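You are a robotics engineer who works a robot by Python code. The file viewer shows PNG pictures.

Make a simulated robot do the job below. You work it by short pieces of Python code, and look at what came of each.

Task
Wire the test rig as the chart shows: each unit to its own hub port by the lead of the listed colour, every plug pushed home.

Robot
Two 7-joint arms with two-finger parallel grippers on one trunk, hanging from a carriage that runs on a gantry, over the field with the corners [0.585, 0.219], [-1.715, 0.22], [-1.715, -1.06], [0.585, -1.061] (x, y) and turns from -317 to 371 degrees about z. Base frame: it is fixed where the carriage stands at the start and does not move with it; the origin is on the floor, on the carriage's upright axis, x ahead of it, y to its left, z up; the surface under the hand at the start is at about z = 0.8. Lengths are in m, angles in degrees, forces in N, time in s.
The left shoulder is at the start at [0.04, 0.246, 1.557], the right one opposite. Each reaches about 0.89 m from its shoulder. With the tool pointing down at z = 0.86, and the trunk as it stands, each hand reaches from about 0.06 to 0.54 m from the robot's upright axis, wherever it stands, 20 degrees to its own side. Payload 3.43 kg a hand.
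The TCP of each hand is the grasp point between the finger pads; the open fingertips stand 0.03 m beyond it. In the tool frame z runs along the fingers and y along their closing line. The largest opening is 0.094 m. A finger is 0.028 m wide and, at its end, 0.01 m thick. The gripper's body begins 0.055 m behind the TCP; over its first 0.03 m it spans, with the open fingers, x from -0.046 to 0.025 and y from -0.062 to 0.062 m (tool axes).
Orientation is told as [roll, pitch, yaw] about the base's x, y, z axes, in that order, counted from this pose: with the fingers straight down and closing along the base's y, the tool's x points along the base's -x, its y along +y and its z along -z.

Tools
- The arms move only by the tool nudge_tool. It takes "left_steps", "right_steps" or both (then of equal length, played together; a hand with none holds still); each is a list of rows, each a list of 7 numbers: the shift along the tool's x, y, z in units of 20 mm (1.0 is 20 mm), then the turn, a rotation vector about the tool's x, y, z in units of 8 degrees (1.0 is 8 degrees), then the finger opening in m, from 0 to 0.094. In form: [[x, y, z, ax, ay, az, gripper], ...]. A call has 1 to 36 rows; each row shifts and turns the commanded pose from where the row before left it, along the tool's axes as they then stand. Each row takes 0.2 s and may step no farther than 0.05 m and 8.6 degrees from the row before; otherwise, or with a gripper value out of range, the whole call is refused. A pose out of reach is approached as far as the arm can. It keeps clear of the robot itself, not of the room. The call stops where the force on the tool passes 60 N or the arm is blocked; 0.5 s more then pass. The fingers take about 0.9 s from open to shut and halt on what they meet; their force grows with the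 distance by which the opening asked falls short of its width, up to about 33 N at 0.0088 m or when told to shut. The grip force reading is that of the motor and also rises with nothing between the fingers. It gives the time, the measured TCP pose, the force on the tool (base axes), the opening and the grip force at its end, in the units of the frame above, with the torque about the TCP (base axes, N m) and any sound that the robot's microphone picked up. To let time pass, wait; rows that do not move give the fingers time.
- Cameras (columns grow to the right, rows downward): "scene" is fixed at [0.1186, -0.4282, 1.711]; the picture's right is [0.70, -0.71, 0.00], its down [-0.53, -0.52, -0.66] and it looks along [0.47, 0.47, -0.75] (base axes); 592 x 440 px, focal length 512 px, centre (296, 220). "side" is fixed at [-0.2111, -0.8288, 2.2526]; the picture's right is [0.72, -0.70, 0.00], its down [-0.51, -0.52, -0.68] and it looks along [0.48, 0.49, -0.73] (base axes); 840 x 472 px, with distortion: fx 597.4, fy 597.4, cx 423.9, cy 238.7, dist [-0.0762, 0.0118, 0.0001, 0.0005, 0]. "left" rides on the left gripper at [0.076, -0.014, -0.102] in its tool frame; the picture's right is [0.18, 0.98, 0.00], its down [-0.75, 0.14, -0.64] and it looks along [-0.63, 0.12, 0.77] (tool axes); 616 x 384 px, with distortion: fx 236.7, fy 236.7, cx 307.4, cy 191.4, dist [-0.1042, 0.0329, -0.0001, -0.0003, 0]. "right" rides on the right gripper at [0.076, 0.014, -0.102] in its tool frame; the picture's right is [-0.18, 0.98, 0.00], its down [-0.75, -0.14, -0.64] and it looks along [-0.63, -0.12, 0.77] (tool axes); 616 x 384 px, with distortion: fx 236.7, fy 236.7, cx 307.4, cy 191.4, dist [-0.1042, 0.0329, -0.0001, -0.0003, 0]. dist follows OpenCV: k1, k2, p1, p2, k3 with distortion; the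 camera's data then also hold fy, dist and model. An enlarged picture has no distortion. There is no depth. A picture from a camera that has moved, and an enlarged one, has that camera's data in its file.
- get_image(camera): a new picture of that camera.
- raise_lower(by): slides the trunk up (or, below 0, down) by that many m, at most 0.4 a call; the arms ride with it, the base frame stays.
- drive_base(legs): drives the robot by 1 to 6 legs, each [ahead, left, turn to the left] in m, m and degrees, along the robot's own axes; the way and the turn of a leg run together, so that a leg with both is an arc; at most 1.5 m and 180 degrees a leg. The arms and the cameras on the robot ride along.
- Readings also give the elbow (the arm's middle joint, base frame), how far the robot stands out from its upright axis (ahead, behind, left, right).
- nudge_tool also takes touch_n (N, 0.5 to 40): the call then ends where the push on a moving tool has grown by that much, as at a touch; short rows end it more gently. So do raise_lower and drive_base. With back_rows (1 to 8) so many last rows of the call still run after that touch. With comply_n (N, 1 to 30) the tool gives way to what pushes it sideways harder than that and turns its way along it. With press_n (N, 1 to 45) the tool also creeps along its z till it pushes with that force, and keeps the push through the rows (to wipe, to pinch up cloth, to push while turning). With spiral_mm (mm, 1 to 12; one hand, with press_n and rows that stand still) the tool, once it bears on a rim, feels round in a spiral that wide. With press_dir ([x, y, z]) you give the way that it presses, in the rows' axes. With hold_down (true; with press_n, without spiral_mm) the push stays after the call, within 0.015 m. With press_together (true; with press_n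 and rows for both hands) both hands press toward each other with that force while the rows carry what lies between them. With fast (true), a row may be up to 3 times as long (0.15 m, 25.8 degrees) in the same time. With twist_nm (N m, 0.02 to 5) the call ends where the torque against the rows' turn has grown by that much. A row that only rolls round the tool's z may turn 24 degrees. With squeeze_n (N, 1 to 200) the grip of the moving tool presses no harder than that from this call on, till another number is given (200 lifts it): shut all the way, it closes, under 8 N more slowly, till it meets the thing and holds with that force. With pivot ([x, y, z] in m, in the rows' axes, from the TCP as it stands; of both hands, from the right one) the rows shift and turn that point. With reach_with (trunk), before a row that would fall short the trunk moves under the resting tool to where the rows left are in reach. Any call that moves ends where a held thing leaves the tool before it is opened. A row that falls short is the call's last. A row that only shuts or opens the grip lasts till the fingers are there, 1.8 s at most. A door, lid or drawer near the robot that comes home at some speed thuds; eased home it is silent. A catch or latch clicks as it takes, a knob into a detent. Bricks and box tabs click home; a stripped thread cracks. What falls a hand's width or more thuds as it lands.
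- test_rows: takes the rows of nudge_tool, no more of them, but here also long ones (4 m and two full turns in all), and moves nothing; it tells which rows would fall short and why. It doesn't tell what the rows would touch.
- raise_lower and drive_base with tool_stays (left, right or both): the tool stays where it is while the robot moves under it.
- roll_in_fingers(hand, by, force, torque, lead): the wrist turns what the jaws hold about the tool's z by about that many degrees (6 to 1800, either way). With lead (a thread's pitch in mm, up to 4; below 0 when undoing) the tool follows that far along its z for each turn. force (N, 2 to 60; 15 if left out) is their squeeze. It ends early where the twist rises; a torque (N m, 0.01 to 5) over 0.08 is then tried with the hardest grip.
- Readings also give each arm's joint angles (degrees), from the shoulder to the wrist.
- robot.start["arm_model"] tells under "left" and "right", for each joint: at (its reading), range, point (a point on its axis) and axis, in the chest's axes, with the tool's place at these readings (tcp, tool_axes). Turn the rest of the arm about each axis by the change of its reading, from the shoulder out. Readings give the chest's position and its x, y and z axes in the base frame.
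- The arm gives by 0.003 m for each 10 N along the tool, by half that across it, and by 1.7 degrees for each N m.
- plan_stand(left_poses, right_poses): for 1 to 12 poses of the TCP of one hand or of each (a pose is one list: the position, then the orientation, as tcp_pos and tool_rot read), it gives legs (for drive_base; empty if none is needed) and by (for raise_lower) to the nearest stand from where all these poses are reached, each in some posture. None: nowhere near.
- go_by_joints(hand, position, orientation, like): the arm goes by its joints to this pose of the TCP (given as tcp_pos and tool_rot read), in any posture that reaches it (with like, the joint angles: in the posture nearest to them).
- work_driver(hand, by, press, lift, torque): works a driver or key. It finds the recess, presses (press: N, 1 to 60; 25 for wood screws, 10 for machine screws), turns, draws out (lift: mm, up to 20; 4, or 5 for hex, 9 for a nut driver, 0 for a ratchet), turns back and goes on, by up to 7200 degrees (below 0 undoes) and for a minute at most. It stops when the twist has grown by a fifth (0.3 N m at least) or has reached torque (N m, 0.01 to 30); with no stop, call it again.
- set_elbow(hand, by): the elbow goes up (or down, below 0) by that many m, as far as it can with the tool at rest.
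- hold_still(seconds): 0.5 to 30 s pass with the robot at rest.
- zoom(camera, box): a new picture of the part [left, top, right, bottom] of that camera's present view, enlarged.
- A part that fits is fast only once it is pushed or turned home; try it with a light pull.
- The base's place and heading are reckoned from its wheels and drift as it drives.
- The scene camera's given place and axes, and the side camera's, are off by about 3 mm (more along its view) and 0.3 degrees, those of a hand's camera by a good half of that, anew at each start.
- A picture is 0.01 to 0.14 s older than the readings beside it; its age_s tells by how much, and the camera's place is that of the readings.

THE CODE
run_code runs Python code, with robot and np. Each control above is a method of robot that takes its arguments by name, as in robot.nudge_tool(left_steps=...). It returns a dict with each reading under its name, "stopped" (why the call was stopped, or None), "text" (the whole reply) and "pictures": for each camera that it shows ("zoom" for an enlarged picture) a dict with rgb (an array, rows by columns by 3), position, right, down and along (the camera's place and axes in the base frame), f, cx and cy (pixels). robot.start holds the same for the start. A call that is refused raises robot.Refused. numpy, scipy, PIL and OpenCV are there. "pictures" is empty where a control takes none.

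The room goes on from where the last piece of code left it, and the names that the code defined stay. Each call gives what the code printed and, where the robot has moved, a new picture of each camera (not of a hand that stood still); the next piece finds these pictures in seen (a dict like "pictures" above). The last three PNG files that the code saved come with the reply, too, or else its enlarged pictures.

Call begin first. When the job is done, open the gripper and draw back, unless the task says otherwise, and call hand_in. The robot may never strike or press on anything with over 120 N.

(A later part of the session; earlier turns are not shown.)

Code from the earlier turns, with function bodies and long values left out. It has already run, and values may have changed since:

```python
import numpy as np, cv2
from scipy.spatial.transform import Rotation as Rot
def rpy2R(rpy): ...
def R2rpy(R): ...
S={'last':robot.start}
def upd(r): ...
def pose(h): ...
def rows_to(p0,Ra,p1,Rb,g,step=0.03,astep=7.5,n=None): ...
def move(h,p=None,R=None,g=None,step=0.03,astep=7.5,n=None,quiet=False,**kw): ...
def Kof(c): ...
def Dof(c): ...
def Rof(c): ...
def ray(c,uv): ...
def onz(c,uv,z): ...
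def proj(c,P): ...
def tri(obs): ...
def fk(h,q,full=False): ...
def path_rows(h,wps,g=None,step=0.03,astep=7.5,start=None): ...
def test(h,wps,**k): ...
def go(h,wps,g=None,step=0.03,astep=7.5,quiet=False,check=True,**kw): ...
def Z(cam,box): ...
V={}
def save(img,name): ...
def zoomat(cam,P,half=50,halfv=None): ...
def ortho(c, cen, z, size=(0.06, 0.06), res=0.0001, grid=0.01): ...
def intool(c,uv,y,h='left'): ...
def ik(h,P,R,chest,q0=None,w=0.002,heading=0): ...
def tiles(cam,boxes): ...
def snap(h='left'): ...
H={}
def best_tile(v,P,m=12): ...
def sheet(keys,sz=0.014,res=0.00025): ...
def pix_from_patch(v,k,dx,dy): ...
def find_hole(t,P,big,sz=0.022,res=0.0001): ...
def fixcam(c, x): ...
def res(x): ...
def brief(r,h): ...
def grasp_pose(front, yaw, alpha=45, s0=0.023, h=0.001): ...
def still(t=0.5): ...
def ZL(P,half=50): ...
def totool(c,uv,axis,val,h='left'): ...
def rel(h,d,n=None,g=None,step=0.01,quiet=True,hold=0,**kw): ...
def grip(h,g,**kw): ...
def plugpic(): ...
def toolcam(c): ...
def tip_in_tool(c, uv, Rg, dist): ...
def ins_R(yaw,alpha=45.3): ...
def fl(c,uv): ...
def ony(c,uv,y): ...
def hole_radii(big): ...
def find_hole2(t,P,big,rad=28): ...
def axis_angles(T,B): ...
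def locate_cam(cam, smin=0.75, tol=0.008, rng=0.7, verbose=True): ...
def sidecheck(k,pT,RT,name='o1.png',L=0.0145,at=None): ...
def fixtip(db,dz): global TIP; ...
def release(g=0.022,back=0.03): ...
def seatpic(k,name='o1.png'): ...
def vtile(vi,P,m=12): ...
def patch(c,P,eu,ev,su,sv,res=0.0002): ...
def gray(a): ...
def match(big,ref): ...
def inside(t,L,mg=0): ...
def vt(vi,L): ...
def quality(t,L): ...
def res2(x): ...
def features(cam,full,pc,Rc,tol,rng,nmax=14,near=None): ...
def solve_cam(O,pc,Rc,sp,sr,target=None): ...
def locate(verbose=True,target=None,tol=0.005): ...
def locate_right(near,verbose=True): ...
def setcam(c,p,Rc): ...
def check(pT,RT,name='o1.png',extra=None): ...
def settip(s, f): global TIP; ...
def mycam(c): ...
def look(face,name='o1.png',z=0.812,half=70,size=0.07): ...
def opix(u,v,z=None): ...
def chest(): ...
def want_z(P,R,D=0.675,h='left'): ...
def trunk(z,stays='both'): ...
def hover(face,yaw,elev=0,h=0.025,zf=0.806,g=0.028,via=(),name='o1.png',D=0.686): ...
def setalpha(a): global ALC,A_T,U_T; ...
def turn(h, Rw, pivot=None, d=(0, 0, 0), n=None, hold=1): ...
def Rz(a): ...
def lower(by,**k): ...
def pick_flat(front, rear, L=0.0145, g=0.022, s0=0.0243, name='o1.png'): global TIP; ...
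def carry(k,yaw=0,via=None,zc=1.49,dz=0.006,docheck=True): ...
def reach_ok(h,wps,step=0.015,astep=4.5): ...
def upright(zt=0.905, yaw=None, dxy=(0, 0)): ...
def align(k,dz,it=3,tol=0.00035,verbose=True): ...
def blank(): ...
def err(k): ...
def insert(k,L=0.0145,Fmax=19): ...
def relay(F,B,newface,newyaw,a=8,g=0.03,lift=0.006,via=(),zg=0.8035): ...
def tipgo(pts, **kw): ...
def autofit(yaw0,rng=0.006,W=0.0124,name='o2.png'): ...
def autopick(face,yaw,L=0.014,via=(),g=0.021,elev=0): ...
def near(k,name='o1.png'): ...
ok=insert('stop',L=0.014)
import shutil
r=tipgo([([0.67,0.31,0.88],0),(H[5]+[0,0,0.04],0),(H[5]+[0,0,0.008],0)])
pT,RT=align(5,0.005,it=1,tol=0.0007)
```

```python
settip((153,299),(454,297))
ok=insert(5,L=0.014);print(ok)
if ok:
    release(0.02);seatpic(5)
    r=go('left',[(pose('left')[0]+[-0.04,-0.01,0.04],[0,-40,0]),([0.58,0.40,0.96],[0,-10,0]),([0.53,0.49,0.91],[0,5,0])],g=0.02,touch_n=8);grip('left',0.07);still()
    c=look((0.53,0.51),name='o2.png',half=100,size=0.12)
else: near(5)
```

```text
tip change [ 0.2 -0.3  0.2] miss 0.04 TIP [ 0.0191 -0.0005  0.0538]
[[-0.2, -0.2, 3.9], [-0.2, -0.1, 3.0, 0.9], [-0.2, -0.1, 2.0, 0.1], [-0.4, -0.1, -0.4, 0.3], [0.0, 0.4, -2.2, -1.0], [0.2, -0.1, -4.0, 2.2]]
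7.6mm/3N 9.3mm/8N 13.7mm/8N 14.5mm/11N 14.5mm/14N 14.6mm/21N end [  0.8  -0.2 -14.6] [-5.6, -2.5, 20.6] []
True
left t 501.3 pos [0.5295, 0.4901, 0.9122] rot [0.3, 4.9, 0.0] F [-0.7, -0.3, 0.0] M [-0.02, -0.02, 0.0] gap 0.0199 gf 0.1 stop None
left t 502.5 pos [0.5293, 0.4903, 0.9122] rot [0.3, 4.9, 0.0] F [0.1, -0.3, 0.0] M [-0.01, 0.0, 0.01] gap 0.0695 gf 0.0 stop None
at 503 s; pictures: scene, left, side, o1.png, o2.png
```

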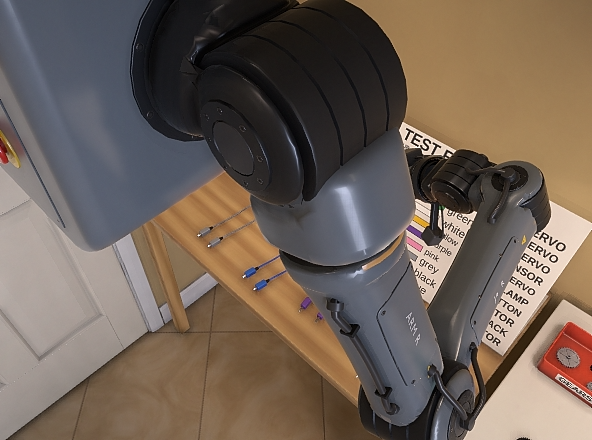

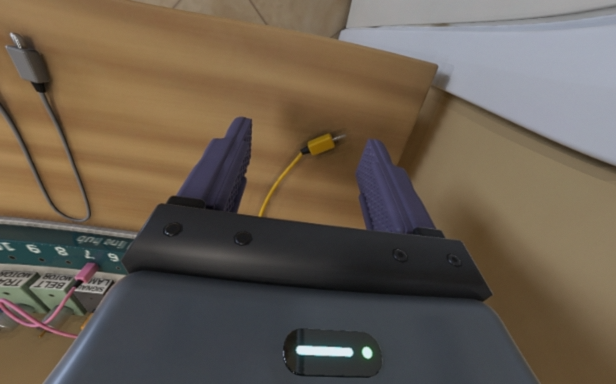

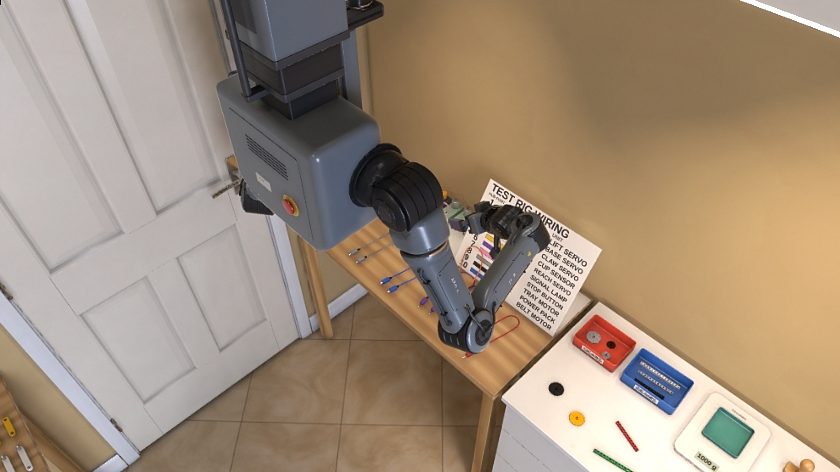

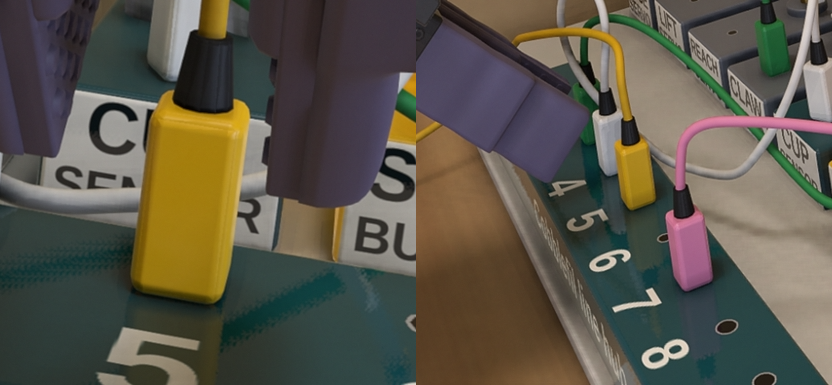

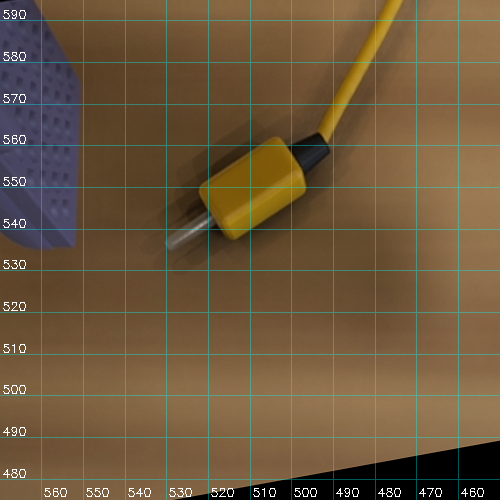

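```python
autopick((0.5455,0.519),-59,via=[([0.555,0.495,0.89],[0,15,-45])])
shutil.copy('o1.png','o2.png')
upright(0.94,-25,(0.06,-0.01))
trunk(1.50)
r=tipgo([([0.74,0.49,0.92],-20),([0.835,0.45,0.91],-22),(H['reach']+[0,0,0.04],-22)]);print(r['left_joint angles'],r['left_elbow'])
still();pT,RT,ks=locate();check(pT,RT)
```

```text
trunk [0.2706, 0.0012, 1.5782] None
left t 507.9 pos [0.5653, 0.4889, 0.8541] rot [-0.1, 44.9, -59.2] F [-0.1, 0.8, 0.1] M [-0.01, -0.02, 0.06] gap 0.0275 gf 0.1 stop None
[15.6, 23.6, -38.0, 35.0, -15.8, -73.0, -20.9] [0.4203, 0.3657, 1.2782] [0.2705, 0.0015, 1.5783]
fit [5. 5. 5. 5.] yaw -58.0 [0.5476 0.5221 0.812 ]
len 24.0 yaw -58.0
touch True corner [0.5607 0.5023 0.8018] [-0.2, -1.1, 0.2]
left t 514.4 pos [0.5668, 0.4899, 0.8316] rot [-0.3, 45.2, -58.3] F [0.5, -1.0, -0.8] M [-0.02, 0.01, -0.01] gap 0.0106 gf 33.1 stop None
alpha 45.2
left t 521.8 pos [0.6264, 0.4801, 0.941] rot [0.0, -44.8, -25.0] F [-0.4, -0.3, -0.2] M [-0.04, 0.03, 0.01] gap 0.0106 gf 32.6 stop None
trunk [0.2721, 0.0002, 1.501] None
left t 534.0 pos [0.8247, 0.4441, 0.9212] rot [0.0, -44.7, -21.9] F [-0.5, 0.2, 0.0] M [-0.05, -0.01, 0.0] gap 0.0106 gf 33.2 stop None
   >> the left forearm leant on something, up to 29 N
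[13.1, 24.3, 13.5, 50.7, -45.7, -17.7, 0.7] [0.4076, 0.3911, 1.2128]
  marks ['reach', 'Lreach', 'lift', 'Llift', 'Lclaw', 'base', 'Lbase', 'Lcup'] res 0.6 shift [-1.8 -2.5  1. ]
  right marks 14 res 1.2 [-2.9 -3.  -0.9]
at 535 s; pictures: scene, right, left, side, o2.png, o1.png
```

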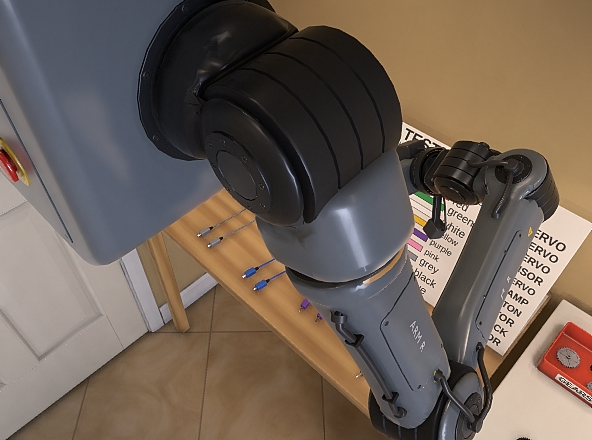

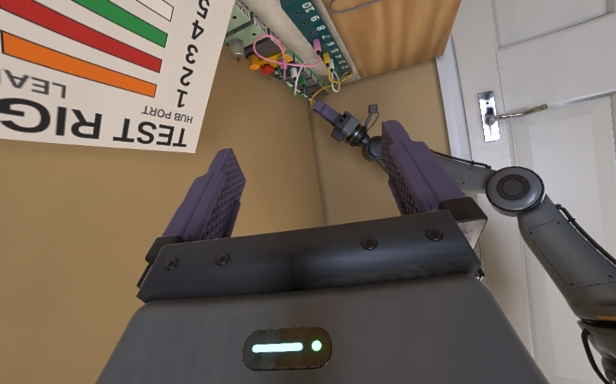

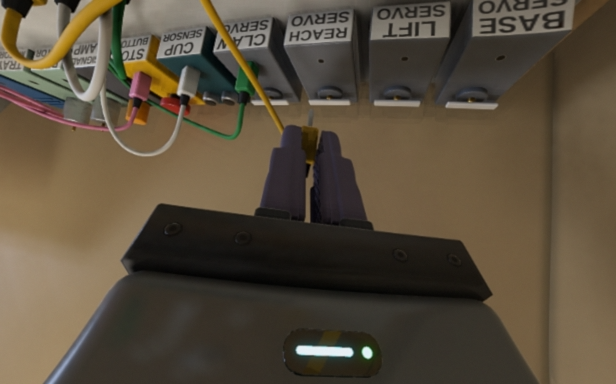

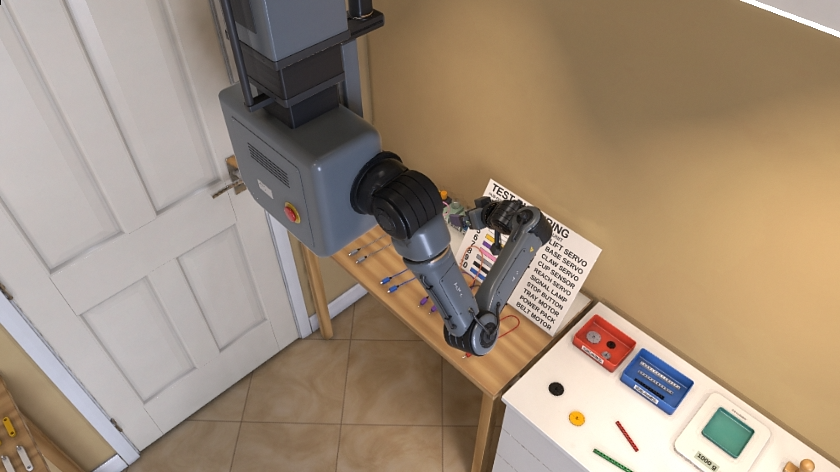

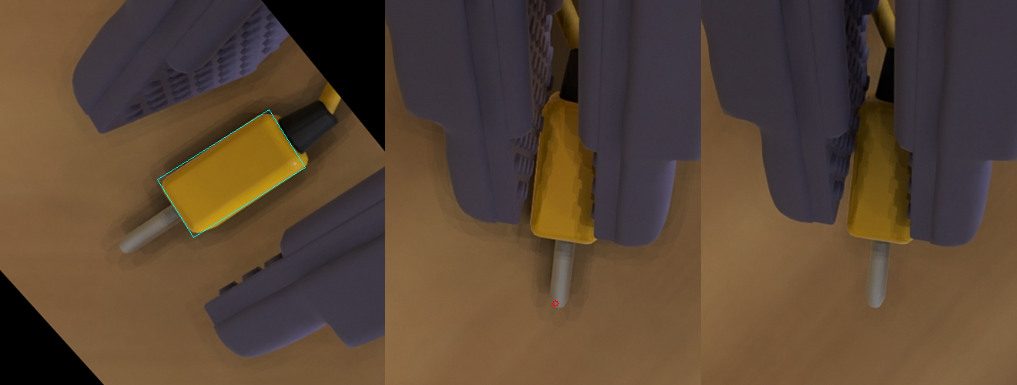

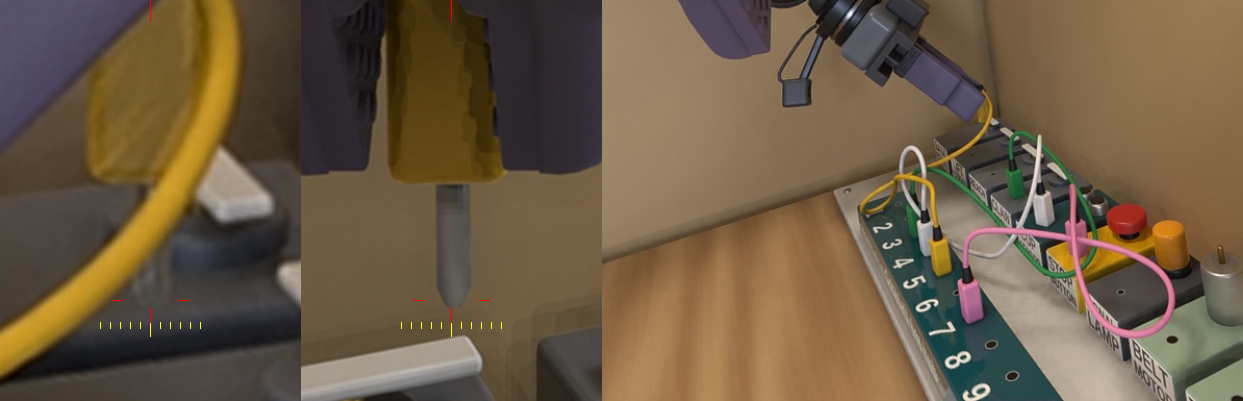

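```python
settip((152,302),(454,307))
cl=seen['left'];cr=seen['right']
# wall corner line: intersect the vertical planes seen by two cameras
def vline(obs):
    A=[];b=[]
    for c,uv in obs:
        o,d=ray(c,uv);n=np.array([-d[1],d[0]]);n/=np.linalg.norm(n);A.append(n);b.append(n@o[:2])
    return np.linalg.lstsq(np.array(A),np.array(b),rcond=None)[0]
print('corner',vline([(cl,(553,200)),(cr,(320,170))]),vline([(cl,(553,200)),(V['scene0'],(229,50))]))
print('frame right edge',vline([(cr,(440,110)),(V['scene0'],(97,140))]),'frame left edge',vline([(cr,(458,110)),(V['scene0'],(62,95))]))
for p,o in [([0.6264,0.4801,0.941],[0,-44.8,-25]),([0.72,0.498,0.97],[0,-44.8,-20])]:
    print('wrist',np.array(p)-rpy2R(o)[:,2]*0.19)
q=S['last']['left_joint angles'];print(fk('left',q,True)[2]+chest())
_go=go
def go(h,wps,*a,**k):
    if h=='left':
        p0,Ra=pose(h)
        for p,R in wps:
            R=rpy2R(R) if np.shape(R)==(3,) else R
            for t in (0.25,0.5,0.75,1):
                Rt=Ra@Rot.from_rotvec(Rot.from_matrix(Ra.T@R).as_rotvec()*t).as_matrix();W=p0+(np.array(p)-p0)*t-Rt[:,2]*0.19
                if W[1]>0.505: raise RuntimeError('wrist too near the wall %s'%W)
            p0,Ra=np.array(p,float),R
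    r=_go(h,wps,*a,**k)
    if 'leant' in r['text']: print([l for l in r['text'].split('\n') if 'leant' in l]);raise RuntimeError('leant')
    return r
blank()
```

```text
tip change [ 0.  -0.2 -0.4] miss 0.61 TIP [ 0.0197 -0.0004  0.0541]
corner [0.9237 0.6233] [0.9143 0.617 ]
frame right edge [0.4908 0.6531] frame left edge [0.4438 0.6292]
wrist [0.5051 0.5367 1.0758]
wrist [0.5942 0.5438 1.1048]
[[0.312  0.1734 1.5009]
 [0.312  0.2464 1.5009]
 [0.3331 0.2882 1.4108]
 [0.4115 0.3924 1.2102]
 [0.6381 0.5182 1.0924]
 [0.7022 0.4917 1.0562]
 [0.738  0.4771 1.0171]]
at 535 s; pictures: o1.png
```

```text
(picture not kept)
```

```python
r=tipgo([(H['reach']+[0,0,0.008],-20)],step=0.008)
pT,RT=align('reach',0.005,it=1,tol=0.0007);near('reach','o2.png')
ok=insert('reach',L=0.014);print(ok)
if ok:
    release(0.02);seatpic('reach')
    r=go('left',[(pose('left')[0]+[-0.005,0,0.07],[0,-40,-15]),([0.75,0.42,0.99],[0,-10,0])],g=0.02,touch_n=8);grip('left',0.09);still()
    c=mycam(Z('left',[150,0,490,200]));save(c['rgb'][::-1,::-1],'o3.png')
else: near('reach')
```

```text
left t 536.2 pos [0.8234, 0.4406, 0.894] rot [0.4, -44.9, -20.5] F [0.4, 1.2, -0.4] M [0.0, 0.03, 0.01] gap 0.0106 gf 32.8 stop None
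  err [-1.13 -2.81  4.83] 8
  err [ 0.59  0.51 -0.2 ] 6
[[0.5, 0.3, 4.7], [0.1, 0.0, 2.4, 0.1], [0.1, 0.1, 0.6, -1.2], [0.1, 0.1, -0.4, 0.1], [0.1, 0.0, -2.9, 0.6]]
5.9mm/3N 8.8mm/7N 12.4mm/8N 13.2mm/8N 14.1mm/15N 14.1mm/20N end [  0.5  -0.  -14.1] [-6.3, -4.0, 19.6] []
True
left t 564.4 pos [0.7481, 0.4187, 0.9894] rot [0.1, -9.9, 0.2] F [-0.5, 0.6, -0.1] M [-0.03, -0.02, 0.0] gap 0.0199 gf 0.0 stop None
left t 565.9 pos [0.7483, 0.4187, 0.9894] rot [0.1, -9.9, 0.2] F [0.2, 0.4, 0.3] M [0.0, 0.02, -0.05] gap 0.0902 gf 0.1 stop None
at 566 s; pictures: scene, left, side, o2.png, o1.png, o3.png
```

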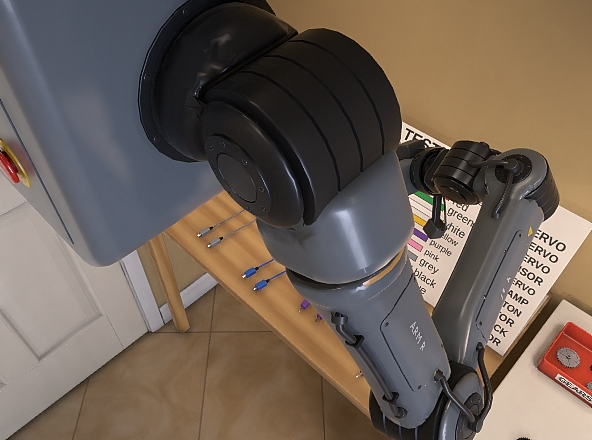

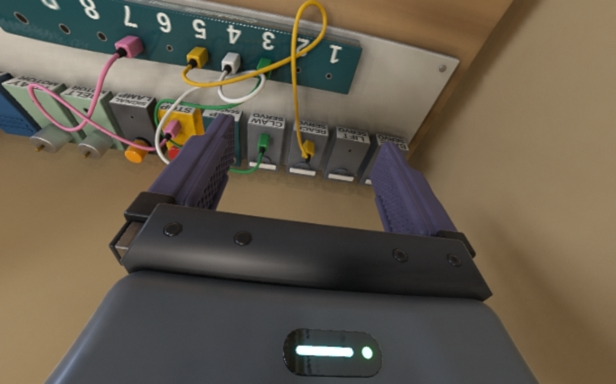

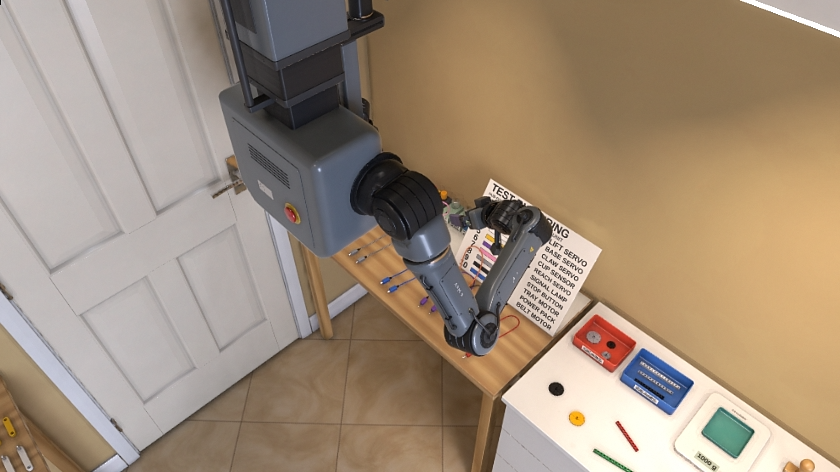

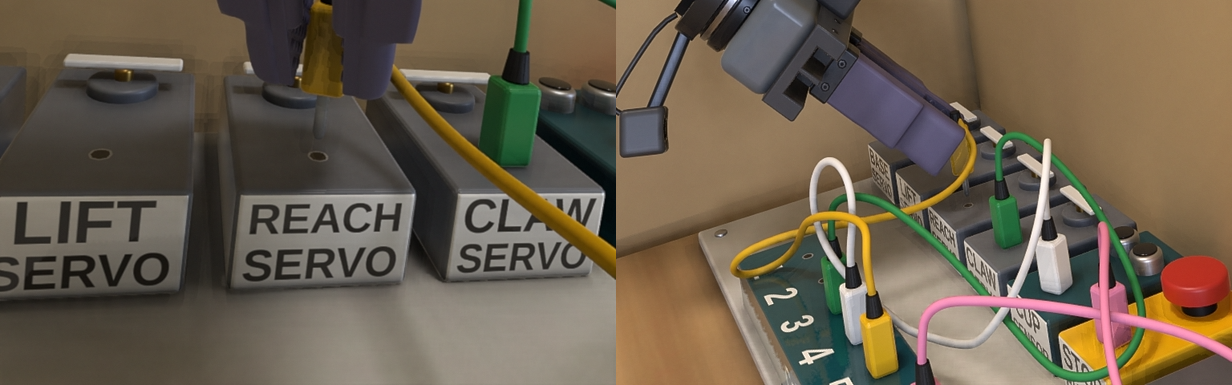

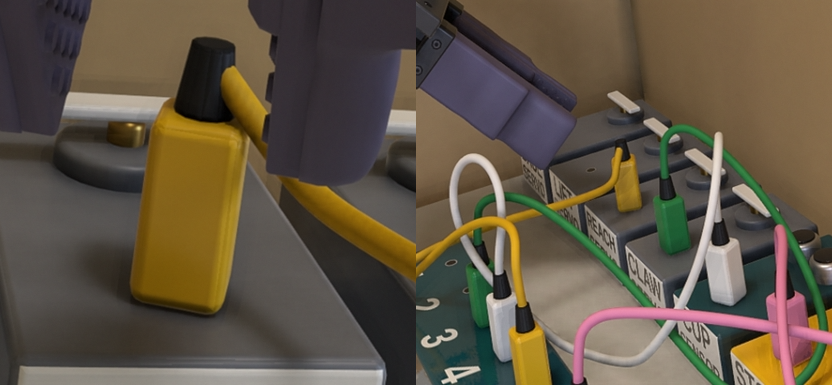

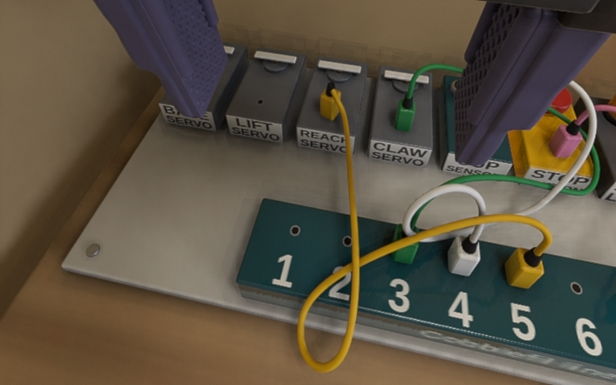

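```python
r=go('left',[([0.60,0.28,1.0],[0,-10,0])],g=0.07)
print(pose('right')[0],chest())
r=go('right',[([0.60,-0.30,1.12],[0,-35,25])]);print(r['right_joint angles'],r['right_elbow'])
def drive(dy,dx=0):
    r=upd(robot.drive_base(legs=[[float(dx),float(dy),0]]));print('base',r['robot x, y, heading'],r['stopped']);return r
r=drive(-0.30)
r=go('left',[([0.56,-0.12,0.97],[0,0,0])]);still();print(r['left_joint angles'])
c=mycam(Z('left',[130,0,490,220]));save(ortho(c,(0.60,-0.14),0.806,(0.26,0.34),0.0005,0.02),'o1.png')
```

```text
left t 568.3 pos [0.6008, 0.2801, 1.0014] rot [0.1, -10.1, -0.3] F [0.4, -0.6, 0.5] M [0.0, 0.02, 0.0] gap 0.0703 gf 0.0 stop None
[ 0.6807 -0.099   1.1263] [0.2712 0.0013 1.4985]
right t 570.3 pos [0.5995, -0.3005, 1.119] rot [0.3, -34.8, 24.9] F [-0.1, -1.0, 0.5] M [0.01, 0.0, 0.0] gap 0.0938 gf 0.0 stop None
[-33.0, 38.1, 20.2, 136.4, -64.6, -37.2, 64.3] [0.1943, -0.4646, 1.268]
base [0.2717, -0.3003, 0.1] None
left t 573.9 pos [0.5567, -0.1203, 0.9683] rot [0.2, -0.1, 0.2] F [0.3, 0.3, 0.4] M [0.02, 0.01, -0.02] gap 0.0703 gf 0.0 stop None
[-19.8, -5.5, 4.2, 112.6, -59.1, -94.5, 53.3]
at 574 s; pictures: scene, right, left, side, o1.png
```

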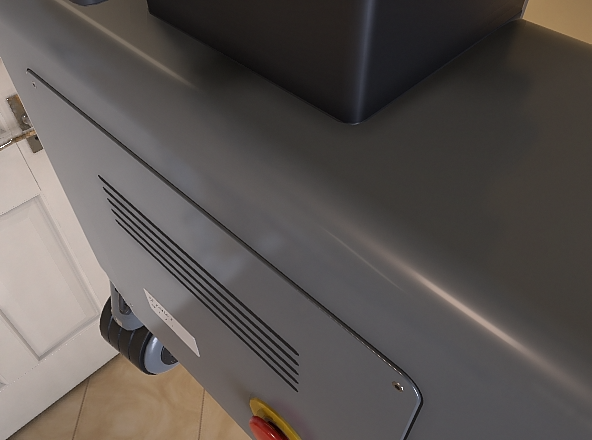

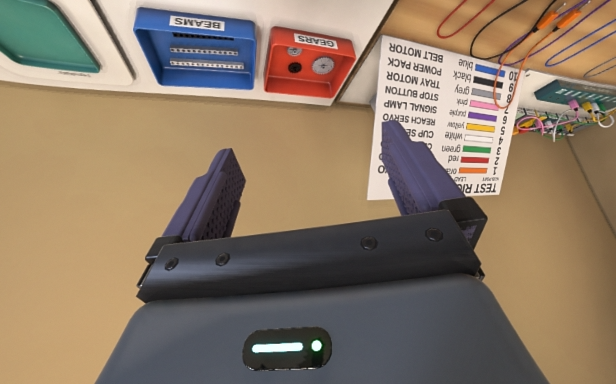

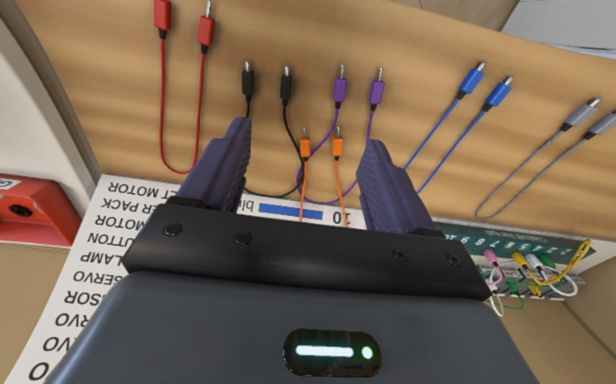

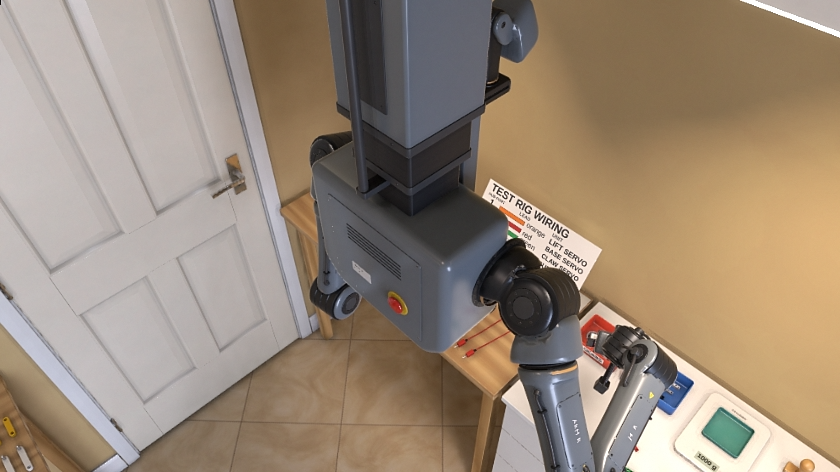

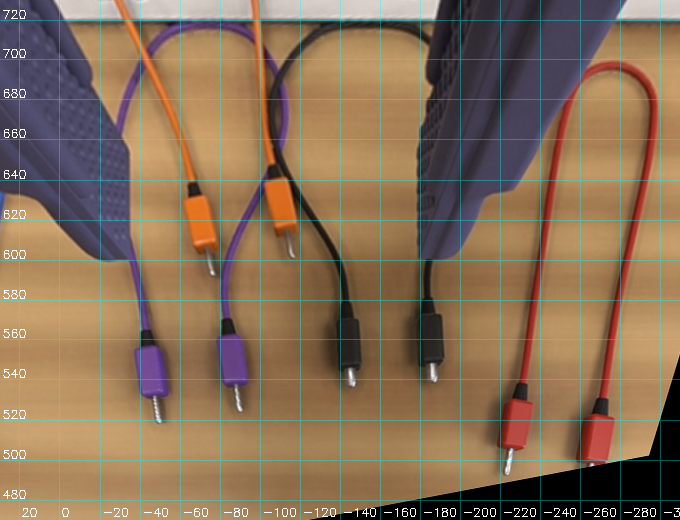

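```python
autopick((0.506,-0.226),-8,via=[([0.54,-0.20,0.90],[0,10,-5])])
upright(0.95,0,(0.04,0.0))
r=go('left',[([0.62,-0.21,1.13],rpy2R([0,ALC-90,0]))],step=0.02);print(r['left_joint angles'],chest());still()
d=zoomat('right',[0.62,-0.22,0.95],140);save(d['rgb'][::-1,::-1],'o2.png')
```

```text
trunk [0.2716, -0.3023, 1.5355] None
left t 578.1 pos [0.5427, -0.2325, 0.8572] rot [0.0, 45.6, -8.3] F [0.3, 0.0, -0.3] M [0.01, 0.0, -0.01] gap 0.0286 gf 0.1 stop None
[22.0, -11.1, -8.7, 23.7, -35.6, -93.4, 43.2] [0.4689, -0.1287, 1.2411] [0.2715, -0.3024, 1.536]
fit [5. 5. 5. 5.] yaw -11.0 [ 0.507  -0.2256  0.812 ]
len 24.0 yaw -11.0
touch True corner [ 0.5298 -0.2295  0.8022] [0.0, -0.3, 0.7]
left t 584.5 pos [0.5446, -0.2315, 0.8325] rot [0.0, 45.6, -10.6] F [-0.1, 0.1, 0.1] M [0.01, 0.01, -0.01] gap 0.0111 gf 33.2 stop None
alpha 45.6
left t 591.5 pos [0.5843, -0.2318, 0.9494] rot [0.3, -44.4, 0.0] F [0.3, -0.1, -0.7] M [-0.02, 0.0, -0.01] gap 0.0111 gf 32.8 stop None
left t 594.1 pos [0.6204, -0.2095, 1.1295] rot [-0.4, -44.4, 0.2] F [0.0, 0.9, -0.1] M [0.01, 0.04, -0.01] gap 0.0111 gf 33.0 stop None
[1.7, 23.2, -71.7, 122.2, 84.0, -56.3, -13.2] [ 0.2713 -0.3022  1.5535]
at 596 s; pictures: scene, right, left, side, o1.png, o2.png
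```

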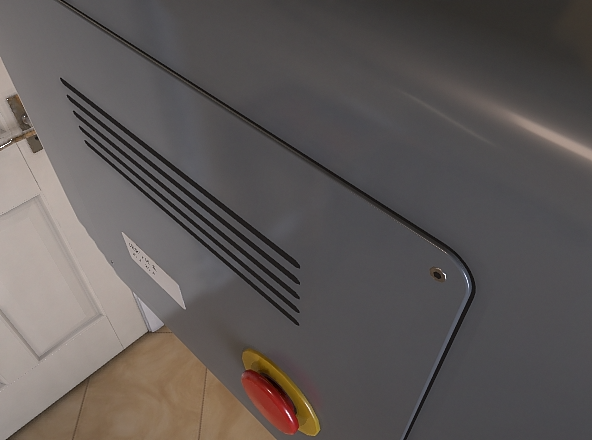

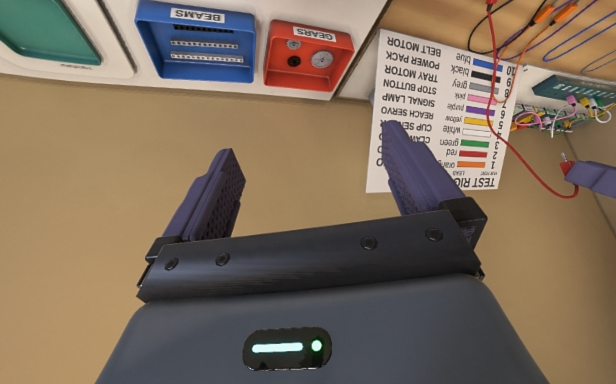

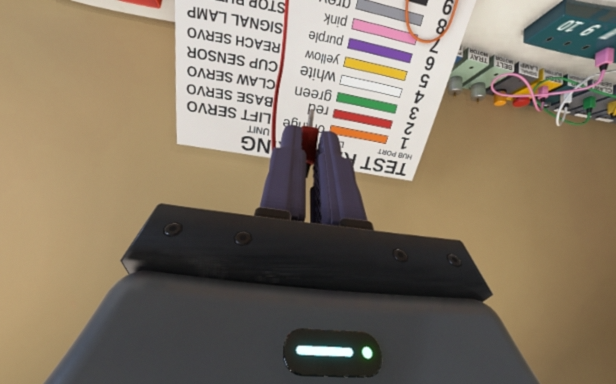

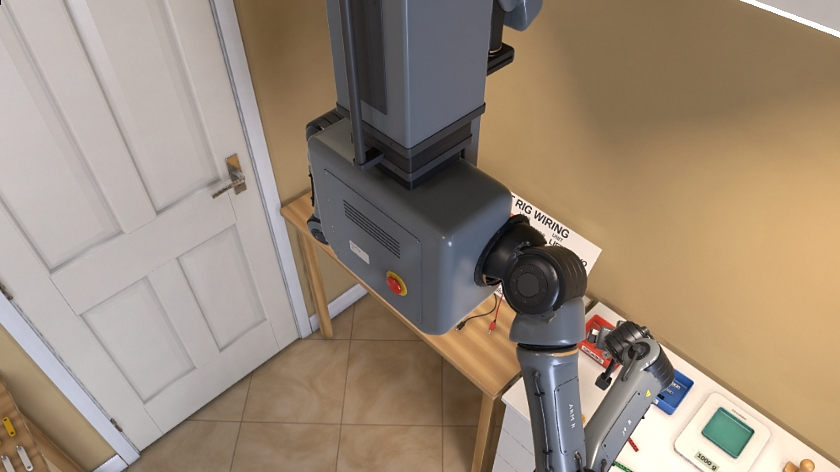

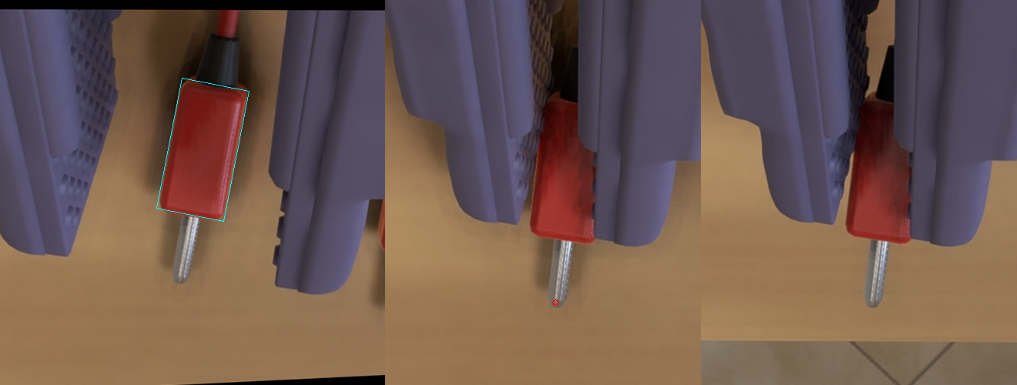

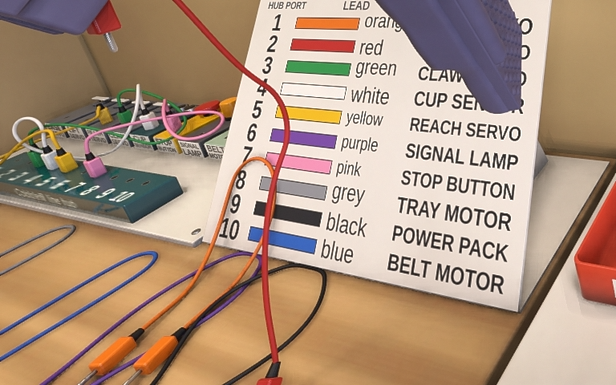

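```python
lower(0.05)
Ri=rpy2R([0,ALC-90,0])
r=go('left',[([0.61,-0.04,1.18],Ri)],step=0.012);print(r['left_joint angles'],r['left_elbow'],chest());still(1)
d=zoomat('right',[0.64,-0.04,0.92],110);save(d['rgb'][::-1,::-1],'o2.png')
```

```text
left t 601.7 pos [0.6108, -0.0396, 1.1803] rot [0.1, -44.1, -0.2] F [-1.2, -0.4, 0.4] M [-0.04, 0.03, 0.03] gap 0.0111 gf 33.0 stop None
[-13.1, 63.4, -50.7, 133.5, 34.9, -53.1, 43.1] [0.2937, 0.2355, 1.428] [ 0.273  -0.303   1.6032]
at 605 s; pictures: scene, right, left, side, o2.png
```

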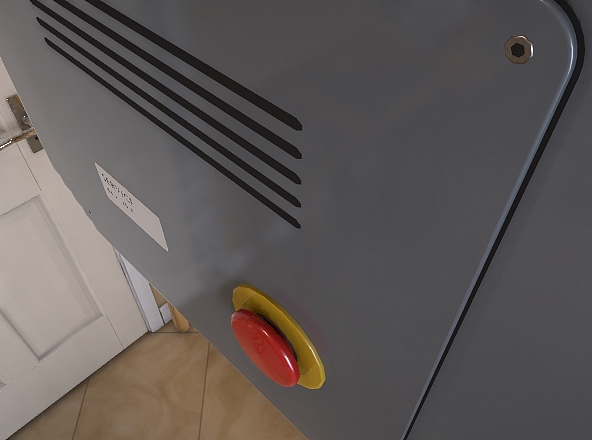

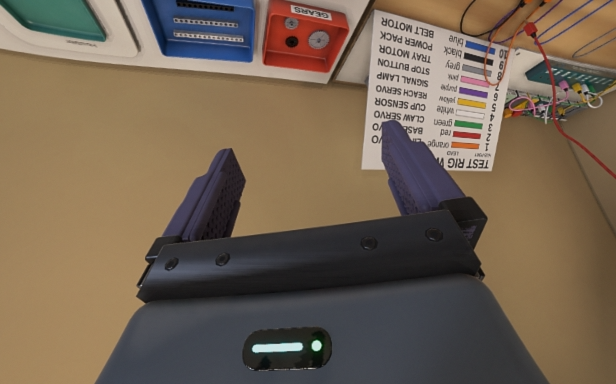

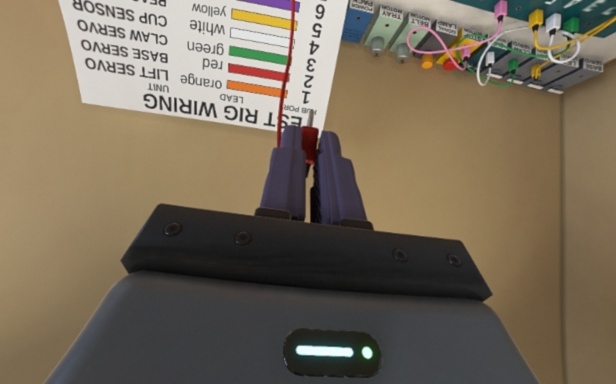

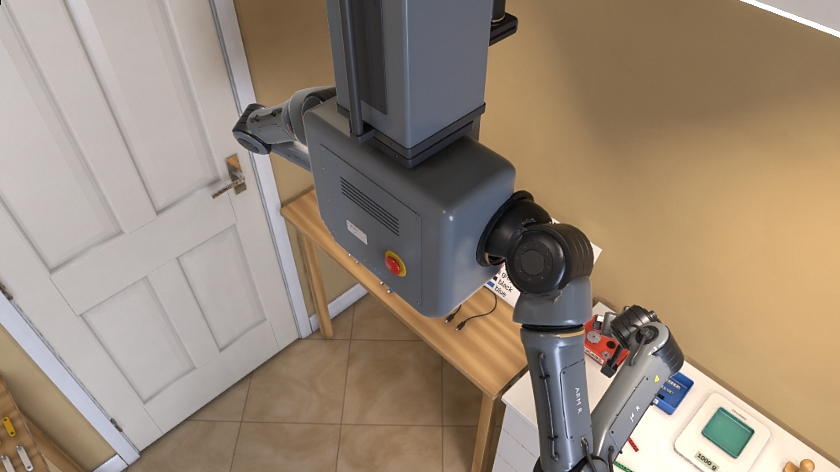

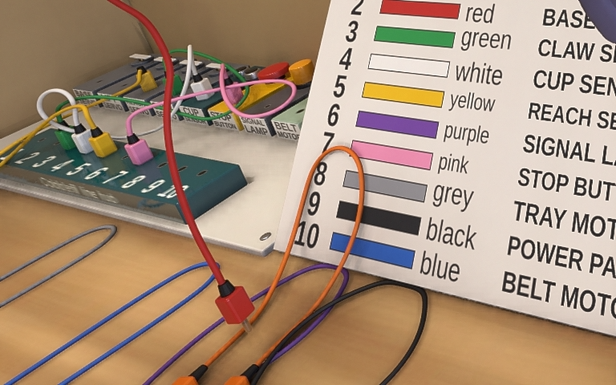

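```python
r=upd(robot.set_elbow(hand='left',by=-0.2));brief(r,'left');print(r['left_joint angles'],r['left_elbow'],r['stands out'],chest());blank()
```

```text
left t 608.4 pos [0.6106, -0.0391, 1.1802] rot [0.2, -44.6, -0.1] F [0.7, 0.0, 0.5] M [-0.02, 0.02, 0.02] gap 0.0111 gf 32.8 stop None
   >> left hand out of reach, approached as far as the arm can: row 1
[-39.9, -5.4, 7.9, 133.9, -11.2, -49.0, 2.1] [0.1194, -0.0858, 1.326] [0.376, 0.224, 0.311, 0.514] [ 0.273  -0.3028  1.6031]
at 609 s; pictures: scene, side, o1.png
```

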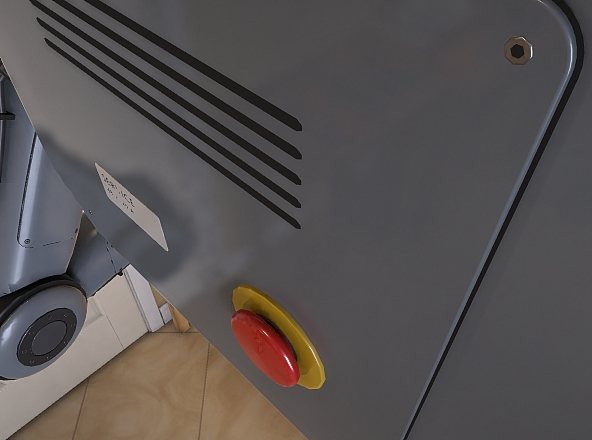

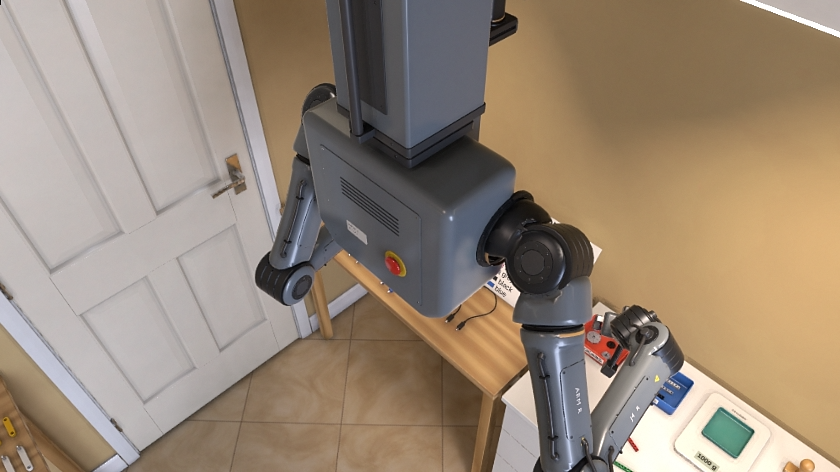

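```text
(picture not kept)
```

```python
r=drive(0.302,-0.09)
p,R=pose('left');print(p)
def elb(): r=S['last'];print('elbow',r['left_elbow'],r['left_joint angles'],r['stands out'])
r=go('left',[([p[0],0.32,1.13],Ri)],step=0.01);elb()
lower(-0.04)
r=go('left',[([0.56,0.33,1.03],Ri),([0.63,0.35,0.97],Ri)],step=0.01);elb()
r=upd(robot.drive_base(legs=[[0.088,0,0]],tool_stays='left'));print(r['robot x, y, heading'],r['stopped']);elb()
trunk(1.52)
r=go('right',[([0.66,-0.08,1.07],[0,-50,70])]);print(r['right_joint angles'],r['right_elbow']);still()
print(locate(tol=0.009)[2])
d=zoomat('right',[0.66,0.34,0.86],110);save(d['rgb'][::-1,::-1],'o2.png')
```

```text
base [0.183, 0.003, -0.0] None
[0.5207 0.263  1.1809]
left t 613.9 pos [0.5193, 0.3196, 1.1289] rot [0.1, -44.6, 0.0] F [0.3, 0.1, -0.5] M [0.02, 0.03, 0.01] gap 0.0111 gf 33.1 stop None
elbow [0.0365, 0.259, 1.3142] [-37.9, 1.2, 16.7, 123.8, -21.9, -39.5, 13.1] [0.376, 0.217, 0.381, 0.515]
left t 619.3 pos [0.6284, 0.3491, 0.9681] rot [-0.4, -44.3, 0.2] F [0.3, 0.4, -1.0] M [-0.03, -0.04, -0.01] gap 0.0111 gf 33.2 stop None
elbow [0.1656, 0.2896, 1.2287] [-14.7, 5.6, 13.1, 87.9, -16.6, -28.9, 6.1] [0.479, 0.154, 0.4, 0.514]
[0.2701, 0.001, -0.0] None
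elbow [0.1737, 0.2762, 1.2506] [-28.1, 4.2, 15.4, 97.4, -17.9, -24.6, 7.0] [0.391, 0.165, 0.401, 0.514]
trunk [0.2691, -0.0013, 1.5204] None
right t 625.8 pos [0.6602, -0.078, 1.0695] rot [-0.3, -50.0, 70.0] F [-0.7, 0.2, 0.3] M [0.02, -0.01, -0.01] gap 0.0938 gf 0.0 stop None
[-2.5, 24.7, -15.9, 107.4, -61.8, -24.9, 22.3] [0.3266, -0.3812, 1.2089]
  marks ['n4', 'n3', 'n5', 'n6', 'n1', 'n7'] res 0.2 shift [-0.5 -1.   1.6]
['n4', 'n3', 'n5', 'n6', 'n1', 'n7']
at 626 s; pictures: scene, right, left, side, o2.png
```

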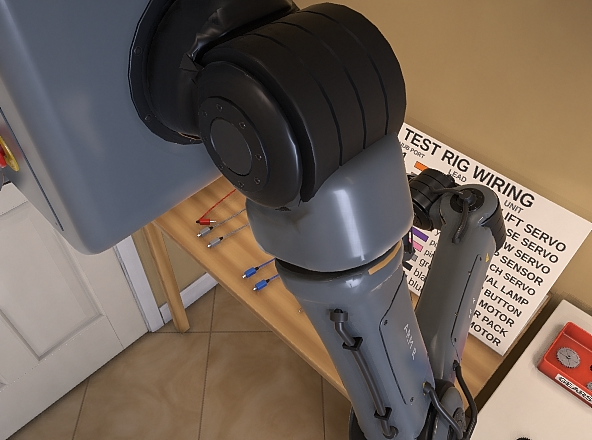

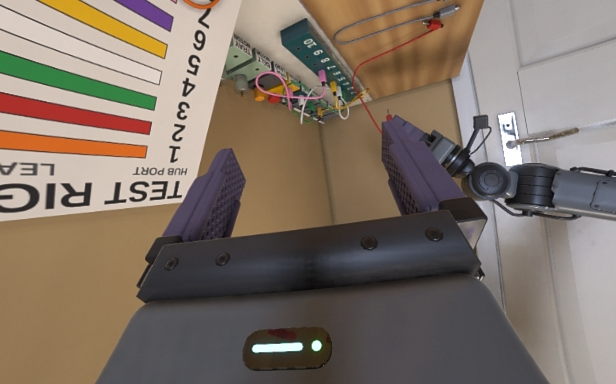

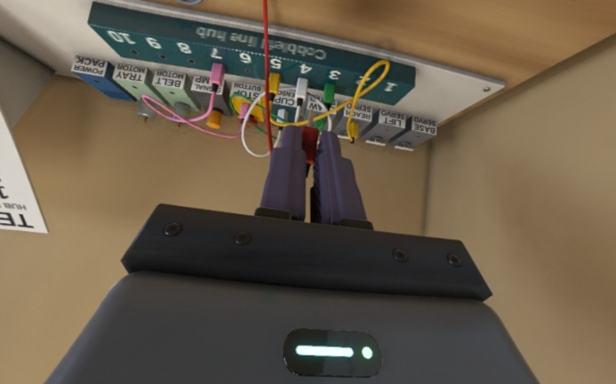

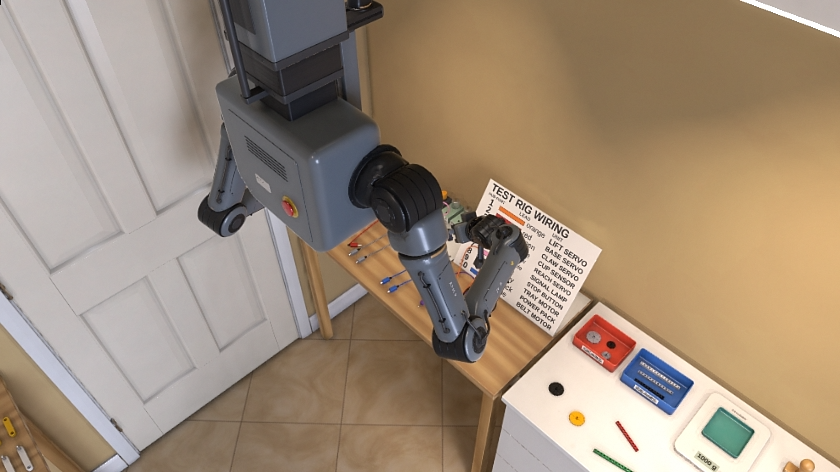

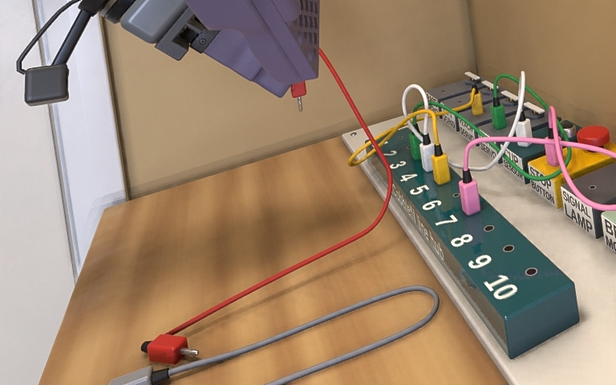

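```python
r=tipgo([([0.76,0.44,0.94],0),([0.81,0.475,0.94],0),([0.775,0.455,0.92],-10),([0.76,0.44,0.875],-12)]);elb()
still();pT,RT,ks=locate();check(pT,RT,extra=zoomat('right',[0.68,0.36,0.84],85)['rgb'][::-1,::-1])
```

```text
left t 638.7 pos [0.7387, 0.4457, 0.9255] rot [-0.1, -44.3, -12.1] F [-0.2, -1.1, -0.1] M [0.01, 0.02, -0.02] gap 0.0111 gf 33.2 stop None
elbow [0.3083, 0.3774, 1.2071] [-5.9, 21.1, 17.7, 71.4, -37.8, -18.9, 9.9] [0.503, 0.094, 0.548, 0.455]
  marks [1, 'n1', 2, 'Lreach', 'n3', 'Llift', 'Lclaw', 'lift', 'n4', 'Lbase'] res 0.3 shift [-1.7 -1.6  0.7]
  right marks 14 res 0.6 [-3.7 -3.4 -1. ]
at 639 s; pictures: scene, left, side, o1.png
```

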